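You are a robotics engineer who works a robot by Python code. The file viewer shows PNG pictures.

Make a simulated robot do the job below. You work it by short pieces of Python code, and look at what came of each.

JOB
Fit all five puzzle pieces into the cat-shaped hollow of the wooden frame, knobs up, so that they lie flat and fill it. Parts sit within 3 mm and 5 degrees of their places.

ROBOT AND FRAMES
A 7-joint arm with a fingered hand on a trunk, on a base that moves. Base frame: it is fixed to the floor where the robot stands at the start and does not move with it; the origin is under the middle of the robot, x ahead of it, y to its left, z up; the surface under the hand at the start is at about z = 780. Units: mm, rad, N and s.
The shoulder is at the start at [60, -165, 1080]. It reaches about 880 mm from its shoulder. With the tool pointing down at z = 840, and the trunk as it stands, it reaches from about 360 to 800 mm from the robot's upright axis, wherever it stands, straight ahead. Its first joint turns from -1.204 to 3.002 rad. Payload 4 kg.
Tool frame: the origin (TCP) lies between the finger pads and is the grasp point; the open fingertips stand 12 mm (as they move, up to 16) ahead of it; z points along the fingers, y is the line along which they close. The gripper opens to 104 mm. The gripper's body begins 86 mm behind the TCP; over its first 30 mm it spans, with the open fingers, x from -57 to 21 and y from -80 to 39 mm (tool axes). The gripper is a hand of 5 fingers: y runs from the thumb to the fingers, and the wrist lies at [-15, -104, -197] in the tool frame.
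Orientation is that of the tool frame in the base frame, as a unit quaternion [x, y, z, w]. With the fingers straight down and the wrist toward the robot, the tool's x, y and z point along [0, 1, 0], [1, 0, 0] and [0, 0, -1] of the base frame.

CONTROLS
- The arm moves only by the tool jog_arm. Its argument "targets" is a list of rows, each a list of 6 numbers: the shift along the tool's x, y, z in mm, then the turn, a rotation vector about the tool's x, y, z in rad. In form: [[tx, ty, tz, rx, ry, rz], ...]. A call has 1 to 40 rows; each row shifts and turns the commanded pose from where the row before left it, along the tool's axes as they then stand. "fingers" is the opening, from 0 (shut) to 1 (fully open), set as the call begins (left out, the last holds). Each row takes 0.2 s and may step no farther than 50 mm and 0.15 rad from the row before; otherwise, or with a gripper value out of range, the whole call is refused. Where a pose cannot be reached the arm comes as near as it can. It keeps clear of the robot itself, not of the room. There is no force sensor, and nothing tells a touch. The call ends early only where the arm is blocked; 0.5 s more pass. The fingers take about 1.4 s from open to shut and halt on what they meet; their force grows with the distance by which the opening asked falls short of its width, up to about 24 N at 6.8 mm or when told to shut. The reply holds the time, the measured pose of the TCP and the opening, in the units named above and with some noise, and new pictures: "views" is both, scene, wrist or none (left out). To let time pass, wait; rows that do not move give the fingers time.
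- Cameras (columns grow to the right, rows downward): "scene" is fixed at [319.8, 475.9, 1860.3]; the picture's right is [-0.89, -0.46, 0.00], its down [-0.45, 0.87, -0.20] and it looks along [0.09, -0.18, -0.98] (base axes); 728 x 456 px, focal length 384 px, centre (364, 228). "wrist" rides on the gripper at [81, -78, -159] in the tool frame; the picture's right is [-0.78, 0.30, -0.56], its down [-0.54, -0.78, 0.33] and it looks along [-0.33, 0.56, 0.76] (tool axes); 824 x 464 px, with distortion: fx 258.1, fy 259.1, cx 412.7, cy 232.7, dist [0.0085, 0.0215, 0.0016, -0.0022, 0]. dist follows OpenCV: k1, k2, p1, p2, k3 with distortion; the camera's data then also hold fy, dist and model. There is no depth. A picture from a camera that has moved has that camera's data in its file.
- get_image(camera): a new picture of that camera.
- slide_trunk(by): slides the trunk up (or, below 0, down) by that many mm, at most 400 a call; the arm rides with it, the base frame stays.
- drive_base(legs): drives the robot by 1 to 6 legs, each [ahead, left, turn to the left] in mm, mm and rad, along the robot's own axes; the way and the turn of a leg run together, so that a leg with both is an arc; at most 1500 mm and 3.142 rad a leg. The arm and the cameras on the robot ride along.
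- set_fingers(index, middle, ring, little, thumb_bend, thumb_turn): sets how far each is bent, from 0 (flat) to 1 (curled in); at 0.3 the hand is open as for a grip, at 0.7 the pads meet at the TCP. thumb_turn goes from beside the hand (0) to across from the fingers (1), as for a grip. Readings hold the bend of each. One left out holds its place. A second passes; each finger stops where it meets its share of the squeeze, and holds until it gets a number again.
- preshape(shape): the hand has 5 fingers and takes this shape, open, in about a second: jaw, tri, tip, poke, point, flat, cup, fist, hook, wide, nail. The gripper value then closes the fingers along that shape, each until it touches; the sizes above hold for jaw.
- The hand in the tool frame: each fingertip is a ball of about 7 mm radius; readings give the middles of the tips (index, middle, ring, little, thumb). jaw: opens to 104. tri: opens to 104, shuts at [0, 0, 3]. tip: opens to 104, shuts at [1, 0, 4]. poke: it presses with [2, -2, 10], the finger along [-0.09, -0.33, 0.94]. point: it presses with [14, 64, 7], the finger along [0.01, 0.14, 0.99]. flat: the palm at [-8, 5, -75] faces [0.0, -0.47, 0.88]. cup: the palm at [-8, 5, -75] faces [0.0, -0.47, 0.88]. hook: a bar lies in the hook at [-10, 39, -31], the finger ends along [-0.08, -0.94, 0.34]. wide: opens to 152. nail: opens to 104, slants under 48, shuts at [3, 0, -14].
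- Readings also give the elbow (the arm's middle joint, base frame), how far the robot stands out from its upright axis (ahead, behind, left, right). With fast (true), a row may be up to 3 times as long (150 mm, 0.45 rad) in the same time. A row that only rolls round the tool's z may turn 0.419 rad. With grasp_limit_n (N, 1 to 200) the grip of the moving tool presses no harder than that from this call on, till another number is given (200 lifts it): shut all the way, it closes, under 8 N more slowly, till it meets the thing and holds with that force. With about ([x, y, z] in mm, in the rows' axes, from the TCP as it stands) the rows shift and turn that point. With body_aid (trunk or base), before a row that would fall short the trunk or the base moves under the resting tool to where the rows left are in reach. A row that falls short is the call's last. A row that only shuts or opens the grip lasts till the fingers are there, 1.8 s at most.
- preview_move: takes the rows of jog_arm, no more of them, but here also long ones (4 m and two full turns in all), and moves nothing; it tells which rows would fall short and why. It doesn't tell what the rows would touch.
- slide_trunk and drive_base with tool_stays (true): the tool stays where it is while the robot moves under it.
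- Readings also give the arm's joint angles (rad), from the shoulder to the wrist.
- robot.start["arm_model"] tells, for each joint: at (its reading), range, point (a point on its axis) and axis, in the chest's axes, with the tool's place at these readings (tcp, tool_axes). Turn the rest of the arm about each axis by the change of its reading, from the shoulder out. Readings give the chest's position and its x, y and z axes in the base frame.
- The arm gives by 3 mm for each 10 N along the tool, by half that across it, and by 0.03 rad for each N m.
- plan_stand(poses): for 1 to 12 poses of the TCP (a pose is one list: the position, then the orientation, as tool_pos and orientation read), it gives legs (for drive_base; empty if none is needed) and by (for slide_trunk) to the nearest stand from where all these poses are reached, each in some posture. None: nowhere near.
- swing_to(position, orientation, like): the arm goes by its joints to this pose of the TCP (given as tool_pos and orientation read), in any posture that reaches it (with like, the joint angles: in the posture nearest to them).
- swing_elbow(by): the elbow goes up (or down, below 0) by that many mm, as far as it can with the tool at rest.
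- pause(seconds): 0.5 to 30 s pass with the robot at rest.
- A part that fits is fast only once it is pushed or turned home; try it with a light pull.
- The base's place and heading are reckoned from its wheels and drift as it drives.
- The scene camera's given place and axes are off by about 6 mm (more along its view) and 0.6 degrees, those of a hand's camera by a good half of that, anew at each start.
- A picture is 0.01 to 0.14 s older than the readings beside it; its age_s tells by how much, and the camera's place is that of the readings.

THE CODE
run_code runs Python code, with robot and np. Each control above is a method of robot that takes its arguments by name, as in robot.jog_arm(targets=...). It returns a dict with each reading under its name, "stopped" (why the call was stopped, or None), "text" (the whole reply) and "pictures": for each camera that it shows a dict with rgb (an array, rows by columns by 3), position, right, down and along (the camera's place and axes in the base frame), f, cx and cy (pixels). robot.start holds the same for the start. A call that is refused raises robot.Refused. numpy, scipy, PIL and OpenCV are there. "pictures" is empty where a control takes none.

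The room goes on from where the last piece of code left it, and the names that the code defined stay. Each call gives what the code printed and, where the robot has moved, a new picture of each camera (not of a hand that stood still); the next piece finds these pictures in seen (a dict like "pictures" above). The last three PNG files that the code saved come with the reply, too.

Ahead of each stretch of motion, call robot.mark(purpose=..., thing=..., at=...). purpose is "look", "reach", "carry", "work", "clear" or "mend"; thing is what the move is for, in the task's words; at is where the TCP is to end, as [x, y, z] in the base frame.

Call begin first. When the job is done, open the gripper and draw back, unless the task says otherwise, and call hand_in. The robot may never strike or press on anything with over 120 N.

Request:
begin()

```text
The code runs in /workdir/runs/start0.
clock: 0.0
tool_pos: [649.4, -108.9, 964.2]
orientation: [0.708, 0.707, 0.0, -0.001]
gripper_width: 103.4
shape: jaw
bend: [0.3, 0.3, 0.3, 0.3, 0.3, 0.97]
fingertips: [[6.0, 58.2, 2.7], [-10.3, 59.2, 3.4], [-28.0, 59.0, 0.3], [-43.1, 57.6, -19.2], [0.0, -58.6, 1.9]]
joint angles: [1.346, 0.581, -0.988, 1.597, 0.876, -1.592, 0.791]
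elbow: [350.0, -339.5, 1023.7]
trunk travel left (down, up): [-575.0, 335.0]
robot x, y, heading: [0.2, -0.9, -0.003]
stands out: [724.0, 240.0, 240.0, 421.0]
chest position: [2.8, -1.8, 1080.1]
chest axes: [[1.0, 0.0, -0.0031], [0.0, 1.0, 0.0022], [0.0031, -0.0022, 1.0]]
at 0 s; pictures: scene, wrist
```

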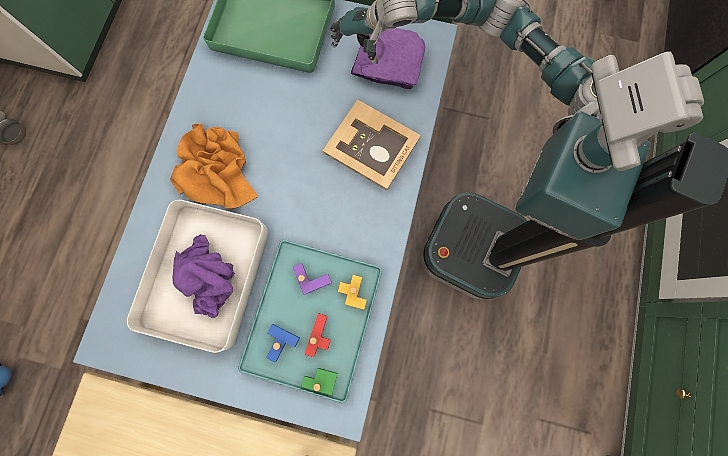

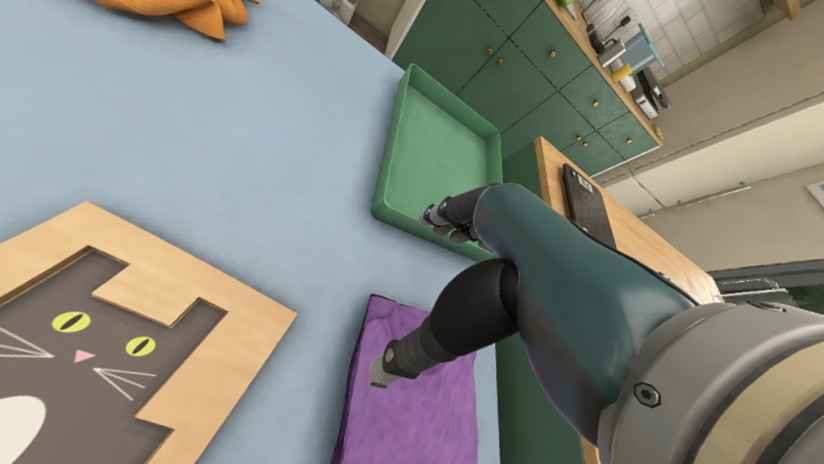

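```python
import numpy as np, cv2
from PIL import Image
S=robot.start
print({k:v for k,v in S.items() if k not in('pictures',)})
for c,p in S['pictures'].items():
    print(c,{k:v for k,v in p.items() if k!='rgb'})
im=S['pictures']['scene']['rgb']
def crop(im,x0,y0,x1,y1,s,name):
    c=cv2.resize(im[y0:y1,x0:x1],None,fx=s,fy=s,interpolation=cv2.INTER_CUBIC)
    Image.fromarray(c).save(name)
crop(im,310,90,430,200,8,'frame.png')
crop(im,230,230,390,410,6,'tray.png')
```

```text
{'stopped': None, 'text': 'clock: 0.0\ntool_pos: [649.4, -108.9, 964.2]\norientation: [0.708, 0.707, 0.0, -0.001]\ngripper_width: 103.4\nshape: jaw\nbend: [0.3, 0.3, 0.3, 0.3, 0.3, 0.97]\nfingertips: [[6.0, 58.2, 2.7], [-10.3, 59.2, 3.4], [-28.0, 59.0, 0.3], [-43.1, 57.6, -19.2], [0.0, -58.6, 1.9]]\njoint angles: [1.346, 0.581, -0.988, 1.597, 0.876, -1.592, 0.791]\nelbow: [350.0, -339.5, 1023.7]\ntrunk travel left (down, up): [-575.0, 335.0]\nrobot x, y, heading: [0.2, -0.9, -0.003]\nstands out: [724.0, 240.0, 240.0, 421.0]\nchest position: [2.8, -1.8, 1080.1]\nchest axes: [[1.0, 0.0, -0.0031], [0.0, 1.0, 0.0022], [0.0031, -0.0022, 1.0]]', 'clock': 0.0, 'tool_pos': [649.4, -108.9, 964.2], 'orientation': [0.708, 0.707, 0.0, -0.001], 'gripper_width': 103.4, 'shape': 'jaw', 'bend': [0.3, 0.3, 0.3, 0.3, 0.3, 0.97], 'fingertips': [[6.0, 58.2, 2.7], [-10.3, 59.2, 3.4], [-28.0, 59.0, 0.3], [-43.1, 57.6, -19.2], [0.0, -58.6, 1.9]], 'joint angles': [1.346, 0.581, -0.988, 1.597, 0.876, -1.592, 0.791], 'elbow': [350.0, -339.5, 1023.7], 'trunk travel left (down, up)': [-575.0, 335.0], 'robot x, y, heading': [0.2, -0.9, -0.003], 'stands out': [724.0, 240.0, 240.0, 421.0], 'chest position': [2.8, -1.8, 1080.1], 'chest axes': [[1.0, 0.0, -0.0031], [0.0, 1.0, 0.0022], [0.0031, -0.0022, 1.0]], 'arm_model': {'at':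 [1.34617, 0.58172, -0.98803, 1.59698, 0.87598, -1.59087, 0.79133], 'range': [[-1.15192, 2.96706], [-0.40143, 2.56563], [-2.56563, 2.56563], [0.03491, 2.51327], [-2.86234, 2.86234], [-2.00713, 2.00713], [-3.00197, 3.00197]], 'point': [[56.6, -92.6, 0.3], [56.6, -162.6, 0.5], [139.8, -218.7, -18.1], [345.1, -335.6, -52.8], [417.7, -273.2, -11.3], [536.7, -118.1, 84.3], [570.1, -118.3, 40.6]], 'axis': [[0.0, -1.0, 0.0022], [-0.2196, -0.0022, -0.9756], [0.8151, -0.5498, -0.1823], [-0.1116, -0.4579, 0.882], [0.5469, 0.7128, 0.4392], [0.5659, -0.7013, 0.4335], [0.6059, -0.0028, -0.7955]], 'slides': [False, False, False, False, False, False, False], 'tcp': [642.2, -103.8, -112.5], 'tool_axes': [[0.0, 1.0, -0.0036], [1.0, 0.0, 0.0051], [0.0051, -0.0036, -1.0]]}}
scene {'position': array([ 319.8,  475.9, 1860.3]), 'right': array([-0.8902, -0.4555,  0.    ]), 'down': array([-0.4459,  0.8715, -0.204 ]), 'along': array([ 0.0929, -0.1816, -0.979 ]), 'f': 383.7, 'cx': 364.0, 'cy': 228.0, 'age_s': 0.032}
wrist {'position': array([ 570. ,  -27. , 1122.6]), 'right': array([ 0.2975, -0.7767,  0.5552]), 'down': array([-0.7769, -0.5349, -0.3321]), 'along': array([ 0.5548, -0.3326, -0.7626]), 'f': 258.1, 'cx': 412.7, 'cy': 232.7, 'fy': 259.1, 'dist': array([ 0.0085,  0.0215,  0.0016, -0.0022,  0.    ]), 'model': 'radial', 'age_s': 0.055}
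at 0 s; pictures: frame.png, tray.png
```

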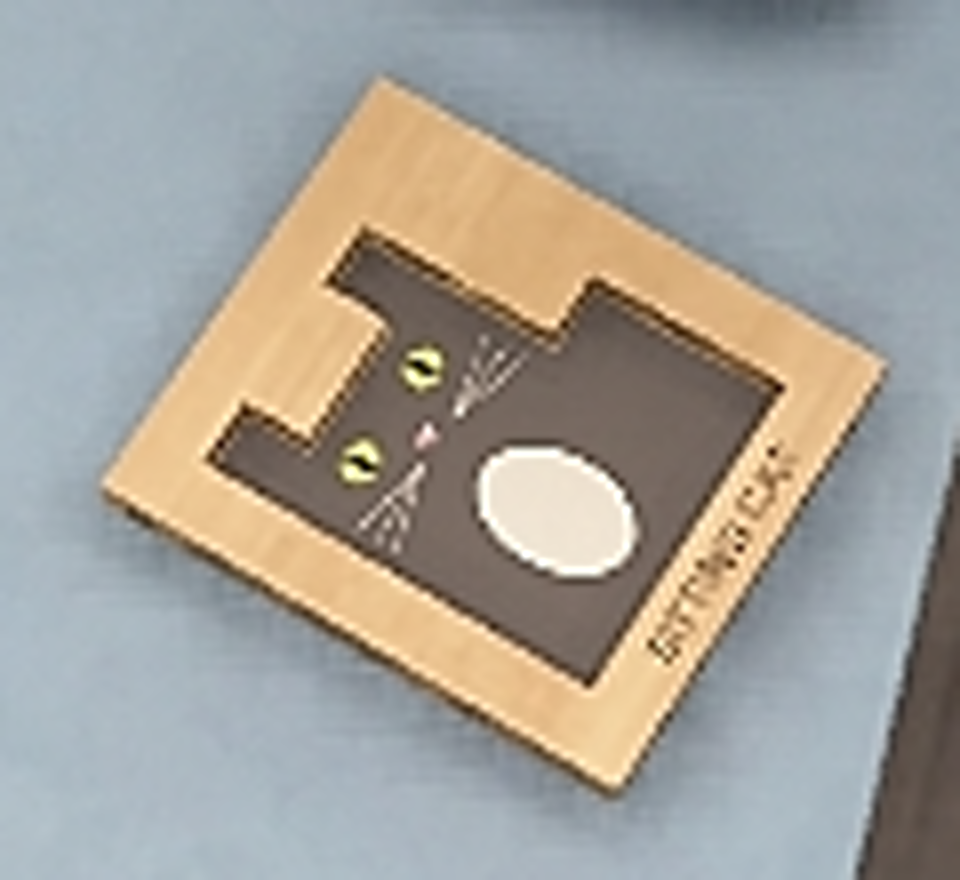

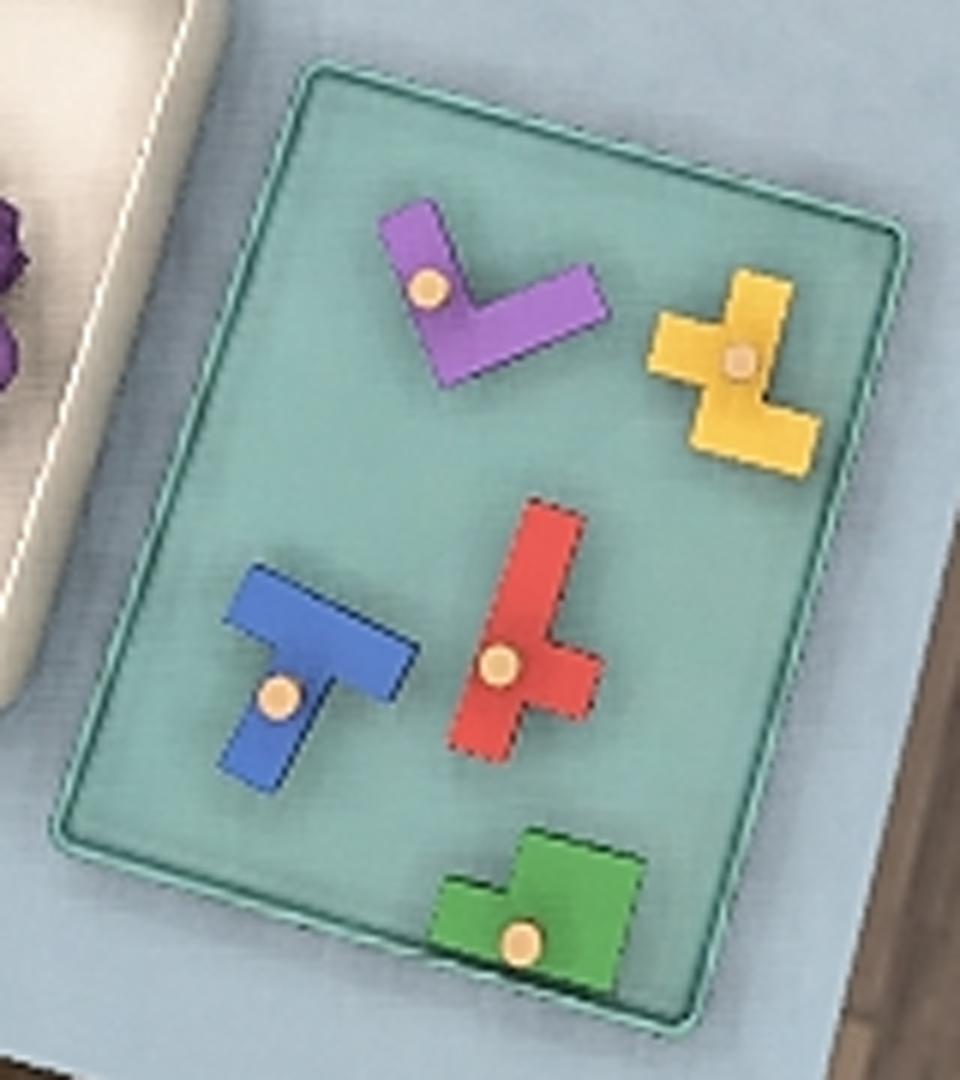

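```python
from scipy.spatial.transform import Rotation as Rot
def avg(cam,n=8):
    ps=[robot.get_image(camera=cam) for _ in range(n)]
    p=dict(ps[-1]['pictures'][cam])
    p['rgb']=np.mean([q['pictures'][cam]['rgb'].astype(float) for q in ps],0).round().astype(np.uint8)
    p['reading']={k:v for k,v in ps[-1].items() if k not in('pictures','text')}
    return p
def camR(p):
    R=np.array([p['right'],p['down'],p['along']],float)
    U,_,Vt=np.linalg.svd(R); return U@Vt
def proj(p,X):
    X=np.atleast_2d(np.asarray(X,float))
    c=(X-p['position'])@camR(p).T
    x=c[:,0]/c[:,2]; y=c[:,1]/c[:,2]
    if 'dist' in p:
        k1,k2,p1,p2,k3=p['dist']; r2=x*x+y*y; f=1+k1*r2+k2*r2*r2+k3*r2**3
        x,y=x*f+2*p1*x*y+p2*(r2+2*x*x), y*f+p1*(r2+2*y*y)+2*p2*x*y
    return np.stack([p['f']*x+p['cx'],p.get('fy',p['f'])*y+p['cy']],1)
def ray(p,uv):
    uv=np.atleast_2d(np.asarray(uv,float))
    K=np.array([[p['f'],0,p['cx']],[0,p.get('fy',p['f']),p['cy']],[0,0,1]])
    n=cv2.undistortPoints(uv.reshape(-1,1,2),K,np.asarray(p.get('dist',np.zeros(5)),float)).reshape(-1,2)
    return np.c_[n,np.ones(len(n))]@camR(p)
def back(p,uv,z):
    d=ray(p,uv); t=(z-p['position'][2])/d[:,2]
    return p['position']+d*t[:,None]
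def rect(p,x0,x1,y0,y1,z,s=4,name=None,grid=None):
    # up = +x, left = +y
    H=int((x1-x0)*s); W=int((y1-y0)*s)
    xs=x1-(np.arange(H)+.5)/s; ys=y1-(np.arange(W)+.5)/s
    X,Y=np.meshgrid(xs,ys,indexing='ij')
    uv=proj(p,np.c_[X.ravel(),Y.ravel(),np.full(X.size,z)]).reshape(H,W,2).astype(np.float32)
    o=cv2.remap(p['rgb'],uv[...,0],uv[...,1],cv2.INTER_CUBIC)
    if grid:
        for x in range(int(np.ceil(x0/grid)*grid),int(x1)+1,grid):
            r=int((x1-x)*s); cv2.line(o,(0,r),(12,r),(0,0,0),1); cv2.putText(o,str(x),(14,r+4),0,.4,(0,0,0),1)
        for y in range(int(np.ceil(y0/grid)*grid),int(y1)+1,grid):
            c=int((y1-y)*s); cv2.line(o,(c,0),(c,12),(0,0,0),1); cv2.putText(o,str(y),(c-12,24),0,.4,(0,0,0),1)
    if name: Image.fromarray(o).save(name)
    return o
sc0=avg('scene',12); wr0=avg('wrist',6)
print(sc0['reading'])
rect(sc0,300,620,-100,200,792,3,'frame.png',20)
rect(sc0,220,600,300,750,792,2.4,'tray.png',20)
rect(wr0,300,620,-100,200,792,3,'framew.png',20);
```

```text
{'stopped': None, 'taken': ''}
at 0 s; pictures: frame.png, tray.png, framew.png
```

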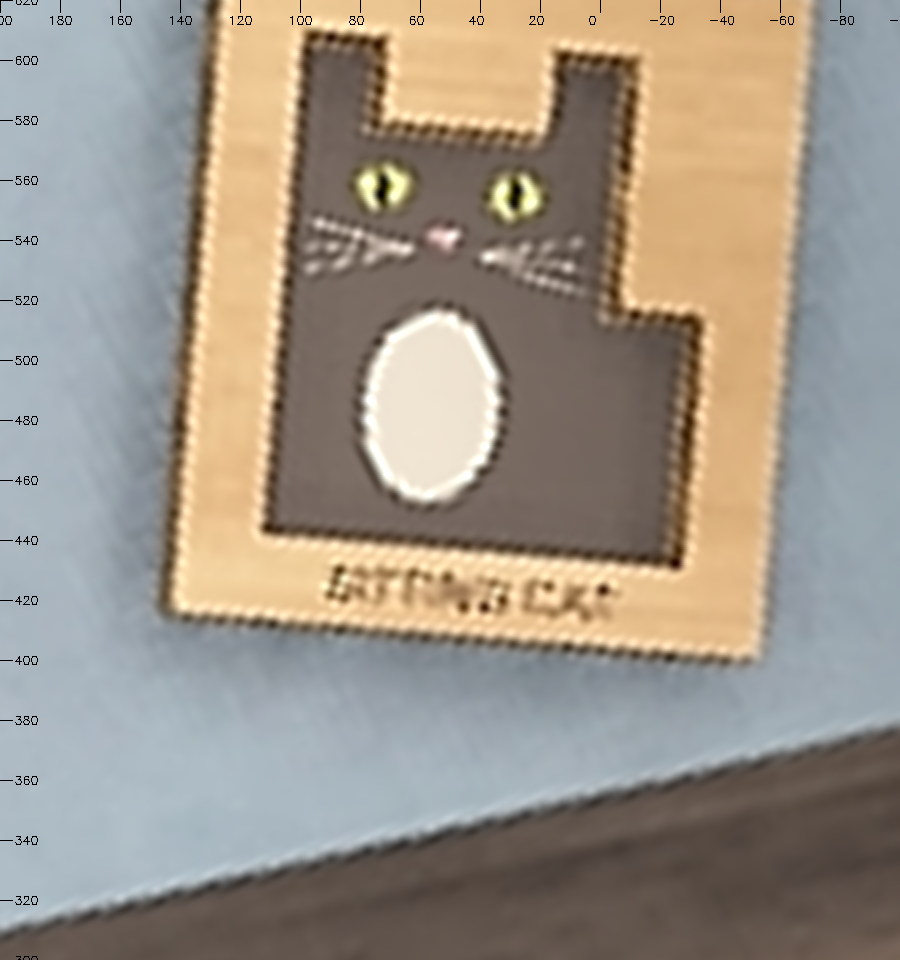

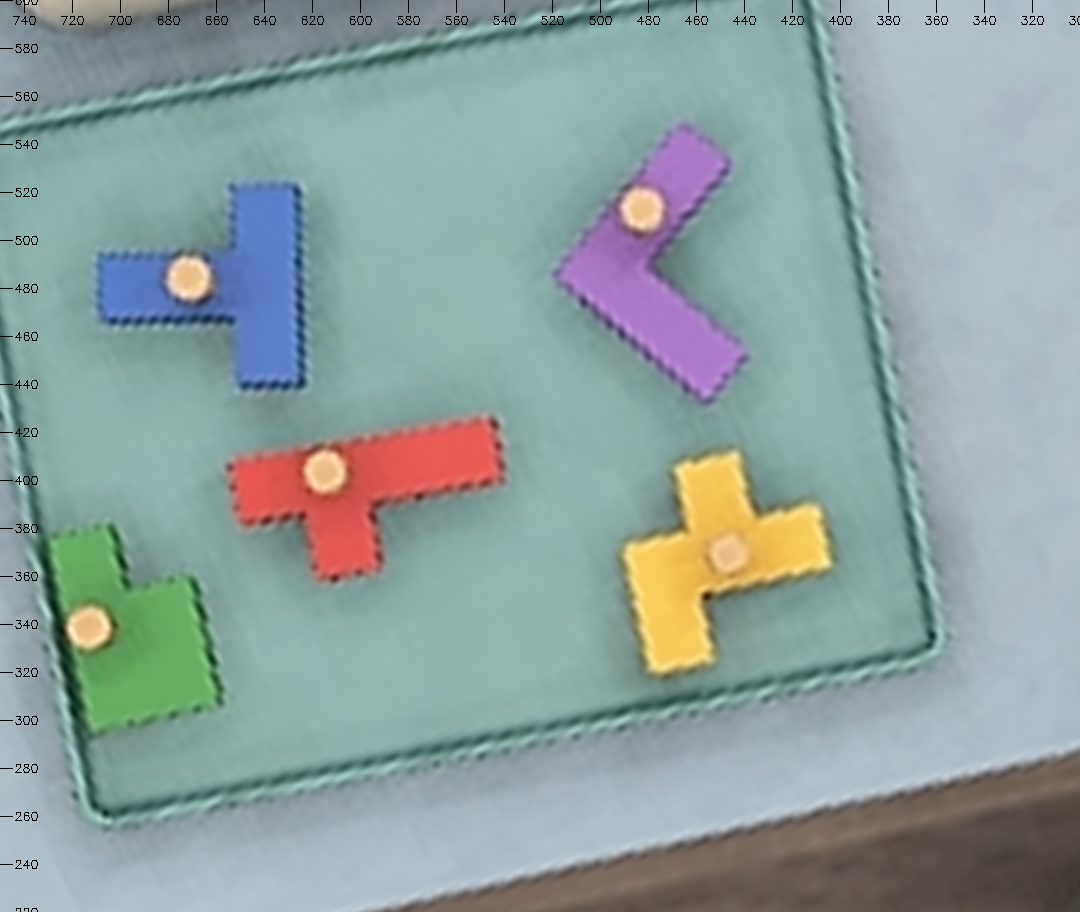

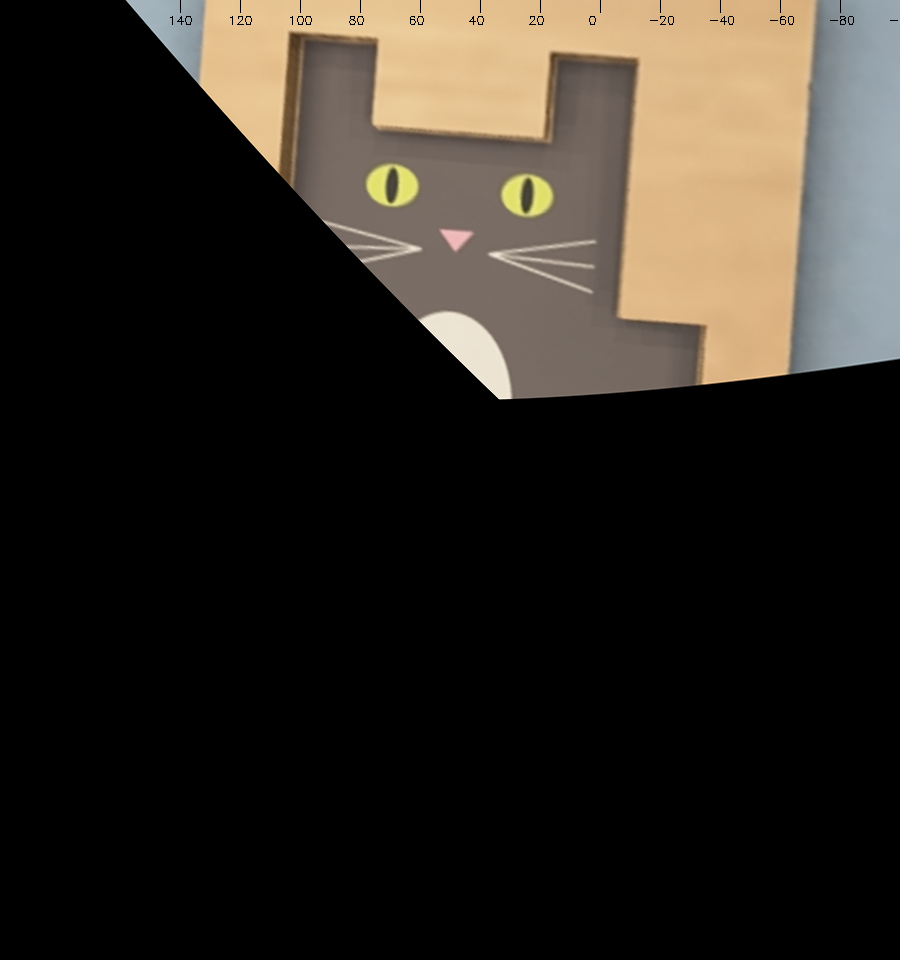

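```python
hollow=["X..X.","XXXX.","XXXX.","XXXXX","XXXXX","XXXXX"]
H={(r,c) for r,l in enumerate(hollow) for c,ch in enumerate(l) if ch=='X'}
shapes={'blue':["..X","XKX","..X"],'red':["XKXX",".X.."],'purple':["X..","K..","XXX"],'yellow':[".X.","XKX","X.."],'green':["X.","KX","XX"]}
def cells(sh):
    k=[(r,c) for r,l in enumerate(sh) for c,ch in enumerate(l) if ch=='K'][0]
    return [(r-k[0],c-k[1]) for r,l in enumerate(sh) for c,ch in enumerate(l) if ch!='.']
def rotc(cs,n):
    for _ in range(n%4): cs=[(-c,r) for r,c in cs]  # ccw in picture
    return cs
opts={}
for n,sh in shapes.items():
    opts[n]=[]
    for q in range(4):
        cs=rotc(cells(sh),q)
        for k in H:
            s={(k[0]+r,k[1]+c) for r,c in cs}
            if s<=H: opts[n].append((q,k,frozenset(s)))
sols=[]
def solve(names,free,cur):
    if not names: sols.append(dict(cur)); return
    n=names[0]
    for o in opts[n]:
        if o[2]<=free:
            cur[n]=o; solve(names[1:],free-o[2],cur); del cur[n]
solve(list(shapes),frozenset(H),{})
for s in sols:
    g=[[' ']*5 for _ in range(6)]
    for n,o in s.items():
        for r,c in o[2]: g[r][c]=n[0]
        g[o[1][0]][o[1][1]]=n[0].upper()
    print('\n'.join(''.join(l) for l in g)); print({n:o[:2] for n,o in s.items()})
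rect(sc0,100,1100,-500,1000,780,0.7,'table.png',100);
Image.fromarray(cv2.resize(wr0['rgb'],None,fx=2,fy=2,interpolation=cv2.INTER_CUBIC)).save('w.png')
import inspect
print([m for m in dir(robot) if not m.startswith('_')])
```

```text
r  y 
ryYy 
Rryb 
rbBbp
gGgbp
ggpPp
{'blue': (0, (3, 2)), 'red': (1, (2, 0)), 'purple': (1, (5, 3)), 'yellow': (2, (1, 2)), 'green': (3, (4, 1))}
['Refused', 'start']
at 0 s; pictures: table.png, w.png
```

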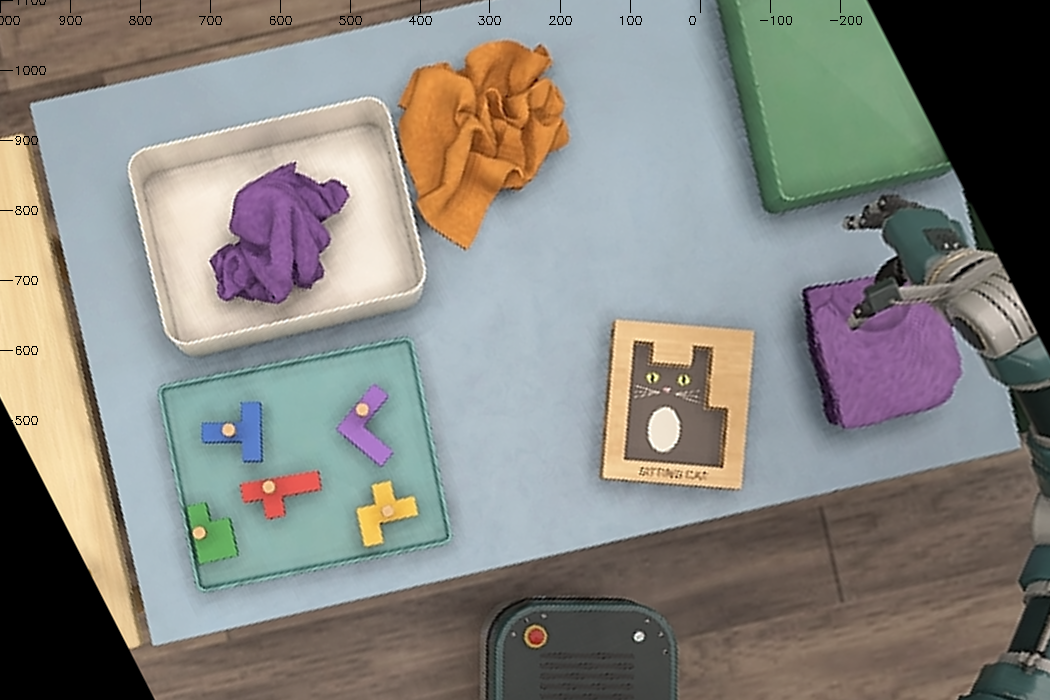

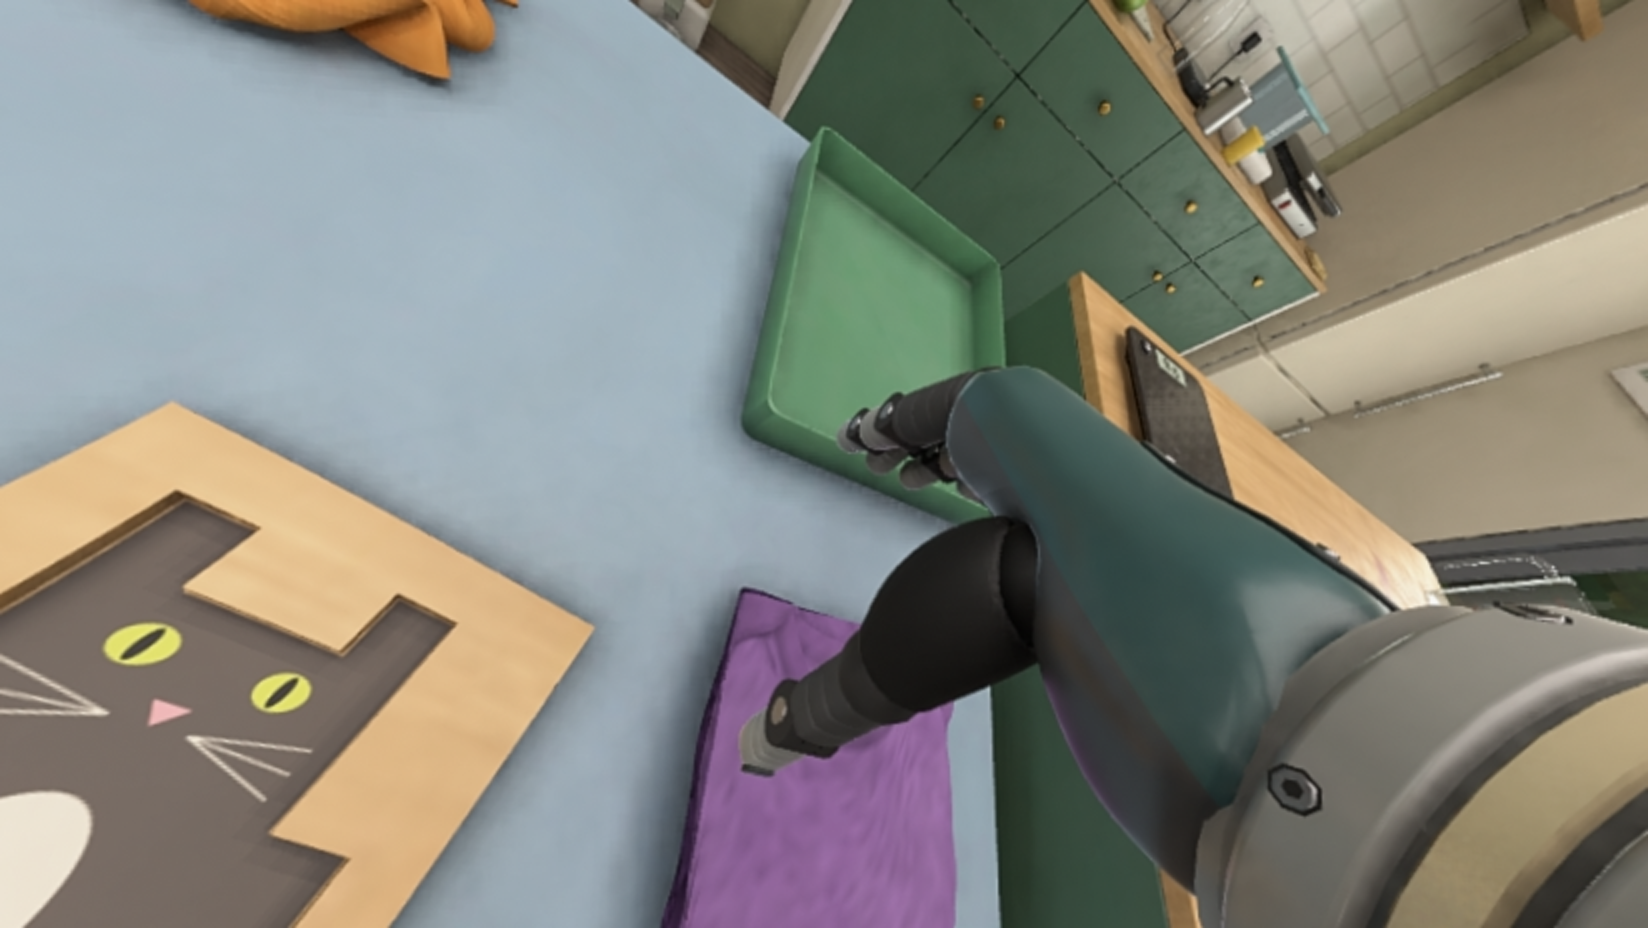

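```python
for i in range(4):
    r=robot.get_image(camera='wrist'); p=r['pictures']['wrist']; print(p['position'],p['along'],p['right'], list(r.keys()))
print(r['text'])
AM=S['arm_model']
q0=np.array(AM['at']); QR=np.array(AM['range']); PT=np.array(AM['point']); AX=np.array(AM['axis']); AX/=np.linalg.norm(AX,axis=1)[:,None]
T0=np.eye(4); T0[:3,:3]=np.array(AM['tool_axes']).T; T0[:3,3]=AM['tcp']
U,_,Vt=np.linalg.svd(T0[:3,:3]); T0[:3,:3]=U@Vt
def rod(a,t):
    K=np.array([[0,-a[2],a[1]],[a[2],0,-a[0]],[-a[1],a[0],0]]); return np.eye(3)+np.sin(t)*K+(1-np.cos(t))*K@K
def fk(q):
    R=np.eye(3); t=np.zeros(3); pts=[]; axs=[]
    for i in range(7):
        pts.append(R@PT[i]+t); axs.append(R@AX[i])
        Ri=rod(AX[i],q[i]-q0[i]); t=R@(PT[i]-Ri@PT[i])+t; R=R@Ri
    return R@T0[:3,:3], R@T0[:3,3]+t, np.array(pts), np.array(axs)
def Rdown(psi):
    c,s=np.cos(psi),np.sin(psi); return np.array([[-s,c,0],[c,s,0],[0,0,-1.]])
def ik(Rt,pt,q,it=60,mid=0.05):
    q=q.copy(); qm=QR.mean(1); hw=(QR[:,1]-QR[:,0])/2
    for k in range(it):
        R,p,pts,axs=fk(q)
        e=np.r_[(pt-p)/300, Rot.from_matrix(Rt@R.T).as_rotvec()]
        J=np.r_[np.cross(axs,p-pts).T/300, axs.T]
        Ji=J.T@np.linalg.inv(J@J.T+1e-3*np.eye(6))
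        u=(q-qm)/hw
        dq=Ji@e+(np.eye(7)-Ji@J)@(-u**5*(0.6 if k<it-8 else 0))
        n=np.abs(dq).max()
        if n>0.3: dq*=0.3/n
        q=np.clip(q+dq,QR[:,0]+.02,QR[:,1]-.02)
    R,p,pts,axs=fk(q)
    err=np.linalg.norm(pt-p)+300*np.linalg.norm(Rot.from_matrix(Rt@R.T).as_rotvec())
    return q,err,pts
picks={'blue':(480,667),'red':(402,612),'purple':(508,482),'yellow':(368,447),'green':(338,706)}
turn={'blue':-5,'red':76,'purple':124,'yellow':165,'green':-106}
fa=np.radians(-4.2); 
def place0(k,org=np.array([607.,101.]),cell=28.3):
    r,c=k; v=np.array([-(r+.5)*cell,-(c+.5)*cell]); 
    return org+np.array([[np.cos(fa),-np.sin(fa)],[np.sin(fa),np.cos(fa)]])@v
places={n:place0(o[1]) for n,o in sols[0].items()}
print(places)
def yawrange(xy,stand,z=825):
    bx,by,h,tz=stand
    Rb=rod([0,0,1],h); c=np.array([bx+3,by,1080+tz])
    p=Rb.T@(np.array([xy[0],xy[1],z])-c)
    out={}
    a0=int(round(np.degrees(np.arctan2(p[1]+165,p[0])+h)/15))*15
    for sg in(1,-1):
        q=q0.copy(); q,_,_=ik(Rb.T@Rdown(np.radians(a0)),p,q,80)
        for a in range(a0,a0+sg*200,sg*15):
            q,err,pts=ik(Rb.T@Rdown(np.radians(a)),p,q,25)
            if err>2: break
            out[a]=np.min(np.minimum(q-QR[:,0],QR[:,1]-q))
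    ok=[a for a in out if out[a]>0.15]
    return (min(ok),max(ok)) if ok else None
import time; t=time.time()
for stand in [(-80,350,.22,0),(-80,350,.22,150),(-80,350,.22,280),(-100,450,.22,150),(-100,450,0,150),(-60,300,.4,150)]:
    print(stand)
    for n in picks: print('  ',n,turn[n],yawrange(picks[n],stand),yawrange(places[n],stand))
print(time.time()-t)
```

```text
[ 570.   -27.  1122.6] [ 0.5548 -0.3326 -0.7626] [ 0.2975 -0.7767  0.5552] ['stopped', 'text', 'taken', 'pictures']
[ 570.   -27.  1122.6] [ 0.5548 -0.3326 -0.7626] [ 0.2975 -0.7767  0.5552] ['stopped', 'text', 'taken', 'pictures']
[ 570.   -27.  1122.6] [ 0.5548 -0.3326 -0.7626] [ 0.2975 -0.7767  0.5552] ['stopped', 'text', 'taken', 'pictures']
[ 570.   -27.  1122.6] [ 0.5548 -0.3326 -0.7626] [ 0.2975 -0.7767  0.5552] ['stopped', 'text', 'taken', 'pictures']
taken
{'blue': array([503.03439858,  37.69424416]), 'red': array([535.40368025,  92.06960259]), 'purple': array([444.51375819,  13.61552641]), 'yellow': array([559.482398 ,  33.5489622]), 'green': array([476.88303986,  67.99088485])}
(-80, 350, 0.22, 0)
   blue -5 (-15, 120) (-90, 120)
   red 76 (-45, 165) (-90, 120)
   purple 124 (-75, 150) (-75, 120)
   yellow 165 (-45, 210) (-105, 105)
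   green -106 (15, 135) (-75, 135)
(-80, 350, 0.22, 150)
   blue -5 (0, 90) (-135, 135)
   red 76 (-45, 150) (-135, 120)
   purple 124 (-90, 135) (-120, 165)
   yellow 165 (-30, 225) (-135, 90)
   green -106 (15, 135) (-120, 165)
(-80, 350, 0.22, 280)
   blue -5 (30, 60) (-135, 75)
   red 76 (-15, 120) (-120, 75)
   purple 124 (-60, 105) (-180, 120)
   yellow 165 (-60, 210) (-105, 45)
   green -106 (30, 105) (-150, 105)
(-100, 450, 0.22, 150)
   blue -5 (-45, 120) (-150, 75)
   red 76 (-60, 195) (-135, 75)
   purple 124 (-105, 135) (-165, 105)
   yellow 165 (-15, 210) (-105, 45)
   green -106 (-15, 180) (-150, 105)
(-100, 450, 0, 150)
   blue -5 (0, 90) (-120, 60)
   red 76 (-45, 150) (-120, 60)
   purple 124 (-90, 120) (-165, 90)
   yellow 165 (-45, 210) (-90, 30)
   green -106 (0, 135) (-150, 90)
(-60, 300, 0.4, 150)
   blue -5 (-15, 105) (-120, 180)
   red 76 (-45, 165) (-105, 180)
   purple 124 (-90, 150) (-105, 180)
   yellow 165 (-30, 240) (-135, 135)
   green -106 (15, 135) (-105, 180)
27.290977954864502
at 0 s; pictures: none, as the robot has not moved
```

```python
print(back(sc0,[(620,450),(632,330),(640,260)],0).round())
print(back(sc0,[(360,440),(457,28)],780).round())
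print(back(sc0,[(660,300),(655,450),(670,220)],900).round())
for stand in [(-90,430,.3,0),(-90,430,.22,0),(-90,400,.4,0),(-110,480,.22,0)]:
    print(stand)
    for n in picks: print('  ',n,turn[n],yawrange(picks[n],stand),yawrange(places[n],stand))
def quat(psi): return list(Rot.from_matrix(Rdown(np.radians(psi))).as_quat())
yaw0={'red':5,'yellow':135,'purple':-35,'green':25,'blue':35}
poses=[]
for n in picks:
    t=turn[n] if n!='yellow' else -195
    poses.append([*picks[n],825]+quat(yaw0[n])); poses.append([*places[n],825]+quat(yaw0[n]+t))
print(robot.plan_stand(poses=[[float(v) for v in p] for p in poses]))
```

```text
[[-967.  508.    0.]
 [-846.   -7.    0.]
 [-772. -340.    0.]]
[[ 177.  777.  780.]
 [ 455. -448.  780.]]
[[-320.  127.  900.]
 [-416.  456.  900.]
 [-279.  -79.  900.]]
(-90, 430, 0.3, 0)
   blue -5 (-60, 150) (-105, 105)
   red 76 (-75, 180) (-105, 105)
   purple 124 (-90, 150) (-90, 105)
   yellow 165 (-60, 210) (-120, 75)
   green -106 (-45, 180) (-90, 120)
(-90, 430, 0.22, 0)
   blue -5 (-45, 135) (-105, 105)
   red 76 (-75, 180) (-105, 105)
   purple 124 (-90, 150) (-90, 105)
   yellow 165 (-60, 210) (-120, 75)
   green -106 (-30, 180) (-90, 105)
(-90, 400, 0.4, 0)
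   blue -5 (-60, 150) (-90, 105)
   red 76 (-60, 180) (-90, 105)
   purple 124 (-90, 165) (-90, 120)
   yellow 165 (-45, 225) (-105, 90)
   green -106 (-60, 180) (-75, 120)
(-110, 480, 0.22, 0)
   blue -5 (-60, 135) (-120, 75)
   red 76 (-75, 180) (-120, 75)
   purple 124 (-90, 150) (-105, 90)
   yellow 165 (-60, 195) (-120, 45)
   green -106 (-60, 180) (-105, 90)
{'stopped': None, 'text': 'legs: [[0.0, 375.0, 0.0]]\nby: 0.0', 'legs': [[0.0, 375.0, 0.0]], 'by': 0.0, 'pictures': {}}
at 0 s; pictures: scene, wrist
```

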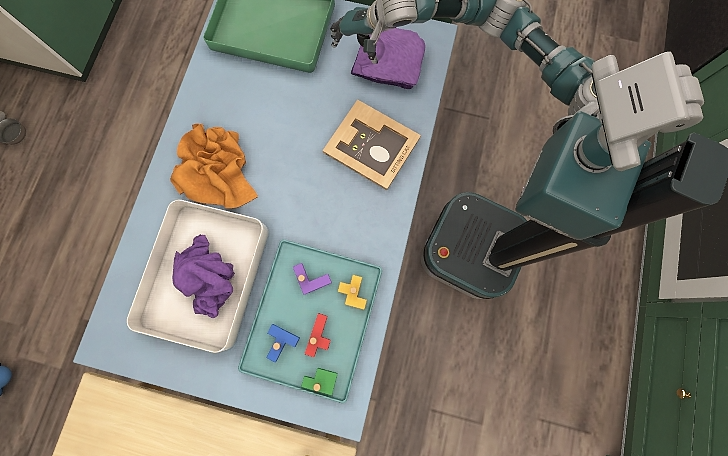

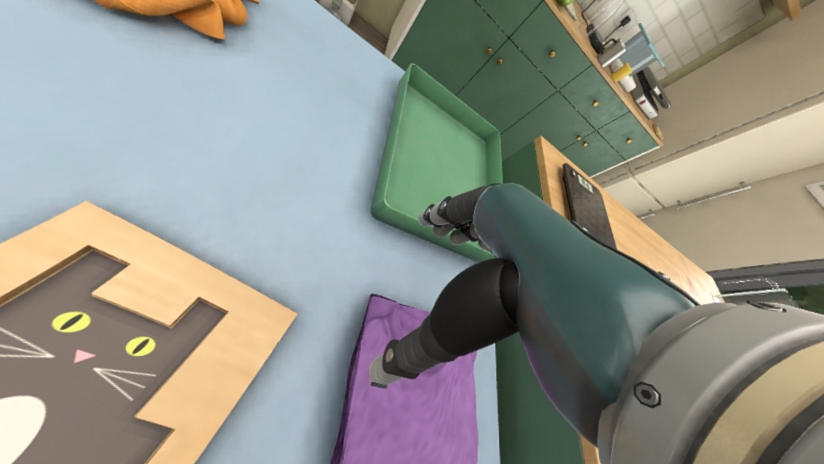

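```python
robot.mark(purpose="reach",thing="puzzle pieces in the tray",at=[568,471,964])
r=robot.drive_base(legs=[[-35,425,0.25]])
print(r['text'])
last=r
w1=avg('wrist',6); s1=avg('scene',8)
print({k:v for k,v in w1.items() if k!='rgb'})
Image.fromarray(cv2.resize(w1['rgb'],None,fx=2,fy=2,interpolation=cv2.INTER_CUBIC)).save('w.png')
rect(w1,280,600,360,750,792,3,'trayw.png',20);
```

```text
clock: 2.8
tool_pos: [569.7, 475.1, 963.6]
orientation: [0.616, 0.788, 0.001, -0.002]
gripper_width: 103.4
shape: jaw
bend: [0.3, 0.3, 0.3, 0.3, 0.3, 0.97]
fingertips: [[6.0, 58.2, 2.7], [-10.3, 59.2, 3.4], [-28.0, 59.0, 0.3], [-43.1, 57.6, -19.2], [0.0, -58.6, 1.9]]
joint angles: [1.346, 0.583, -0.986, 1.597, 0.878, -1.59, 0.791]
elbow: [332.5, 181.4, 1025.2]
trunk travel left (down, up): [-575.0, 335.0]
robot x, y, heading: [-83.7, 424.0, 0.241]
stands out: [724.0, 240.0, 240.0, 422.0]
chest position: [-82.6, 421.0, 1079.7]
chest axes: [[0.97, 0.2429, -0.0031], [-0.2429, 0.97, 0.0031], [0.0038, -0.0022, 1.0]]
{'position': array([ 475.6,  533.7, 1122.8]), 'right': array([ 0.4782, -0.6831,  0.552 ]), 'down': array([-0.6251, -0.7063, -0.3324]), 'along': array([ 0.6169, -0.1862, -0.7647]), 'f': 258.1, 'cx': 412.7, 'cy': 232.7, 'fy': 259.1, 'dist': array([ 0.0085,  0.0215,  0.0016, -0.0022,  0.    ]), 'model': 'radial', 'age_s': 0.052, 'reading': {'stopped': None, 'taken': ''}}
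at 3 s; pictures: scene, wrist, w.png, trayw.png
```

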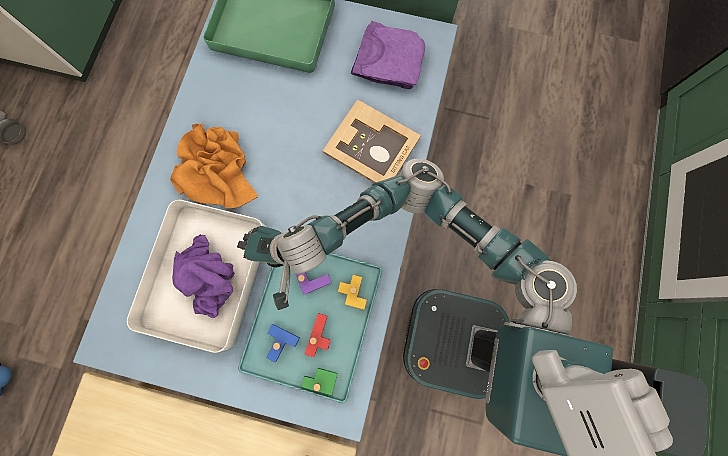

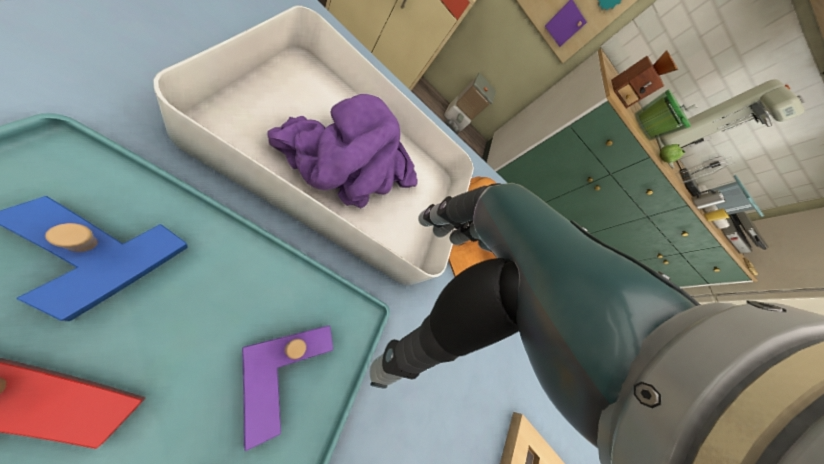

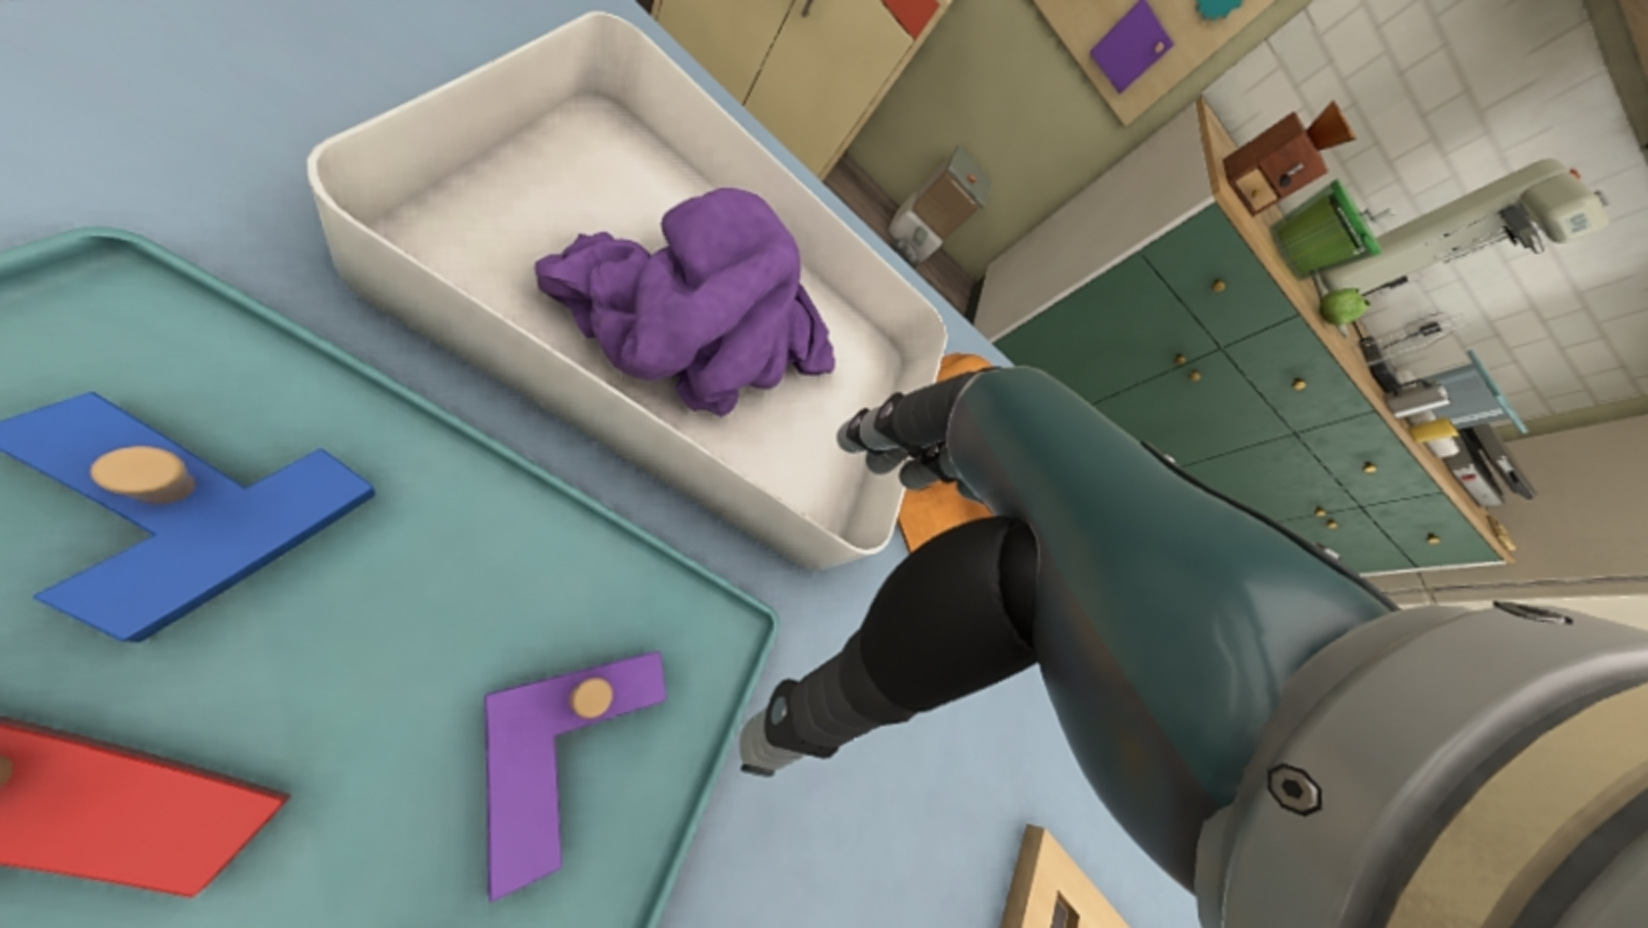

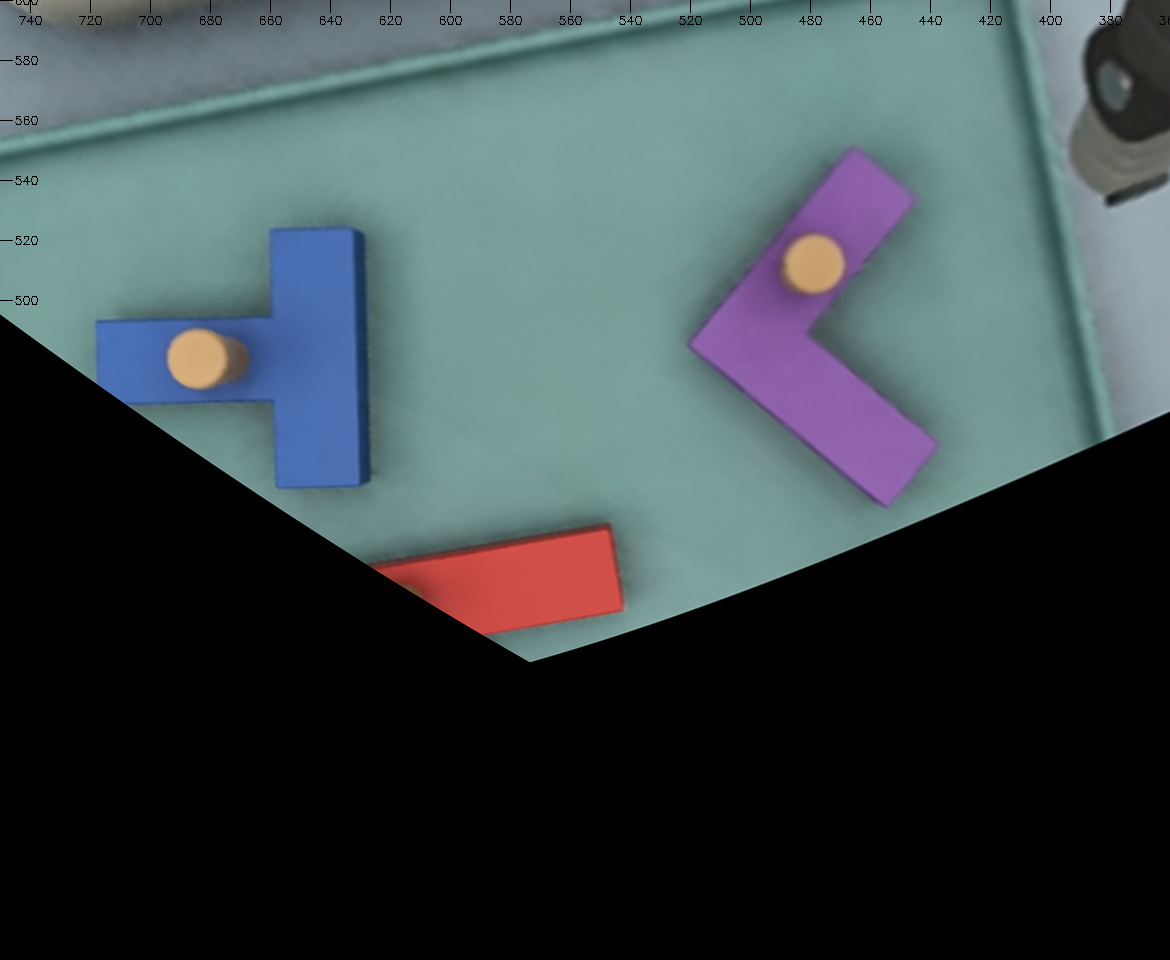

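```python
robot.mark(purpose="reach",thing="knob of the red puzzle piece",at=[400,617,820])
r=robot.preshape(shape='tri'); last=r
print(r['text'])
w1b=avg('wrist',6)
print({k:v for k,v in w1b.items() if k!='rgb'})
crop(w1b['rgb'],0,180,200,330,7,'blue.png')
crop(w1b['rgb'],220,180,520,464,4,'fing.png')
```

```text
clock: 3.7
tool_pos: [570.3, 476.8, 962.6]
orientation: [0.615, 0.788, 0.0, -0.001]
gripper_width: 102.0
shape: tri
bend: [0.31, 0.3, 0.92, 0.92, 0.3, 0.97]
fingertips: [[8.9, 58.0, 3.0], [-8.6, 59.5, 4.7], [-25.2, -7.2, -50.8], [-37.2, -8.5, -56.6], [0.0, -58.6, 1.9]]
joint angles: [1.346, 0.583, -0.986, 1.597, 0.878, -1.592, 0.791]
elbow: [334.8, 180.6, 1025.9]
trunk travel left (down, up): [-575.0, 335.0]
robot x, y, heading: [-86.6, 426.8, 0.248]
stands out: [724.0, 240.0, 240.0, 421.0]
chest position: [-82.6, 422.5, 1080.3]
chest axes: [[0.97, 0.2433, -0.0031], [-0.2433, 0.97, 0.0022], [0.0035, -0.0014, 1.0]]
{'position': array([ 473. ,  535.6, 1122.7]), 'right': array([ 0.4777, -0.6812,  0.5547]), 'down': array([-0.6242, -0.7075, -0.3314]), 'along': array([ 0.6183, -0.188 , -0.7632]), 'f': 258.1, 'cx': 412.7, 'cy': 232.7, 'fy': 259.1, 'dist': array([ 0.0085,  0.0215,  0.0016, -0.0022,  0.    ]), 'model': 'radial', 'age_s': 0.05, 'reading': {'stopped': None, 'taken': ''}}
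at 4 s; pictures: scene, wrist, blue.png, fing.png
```

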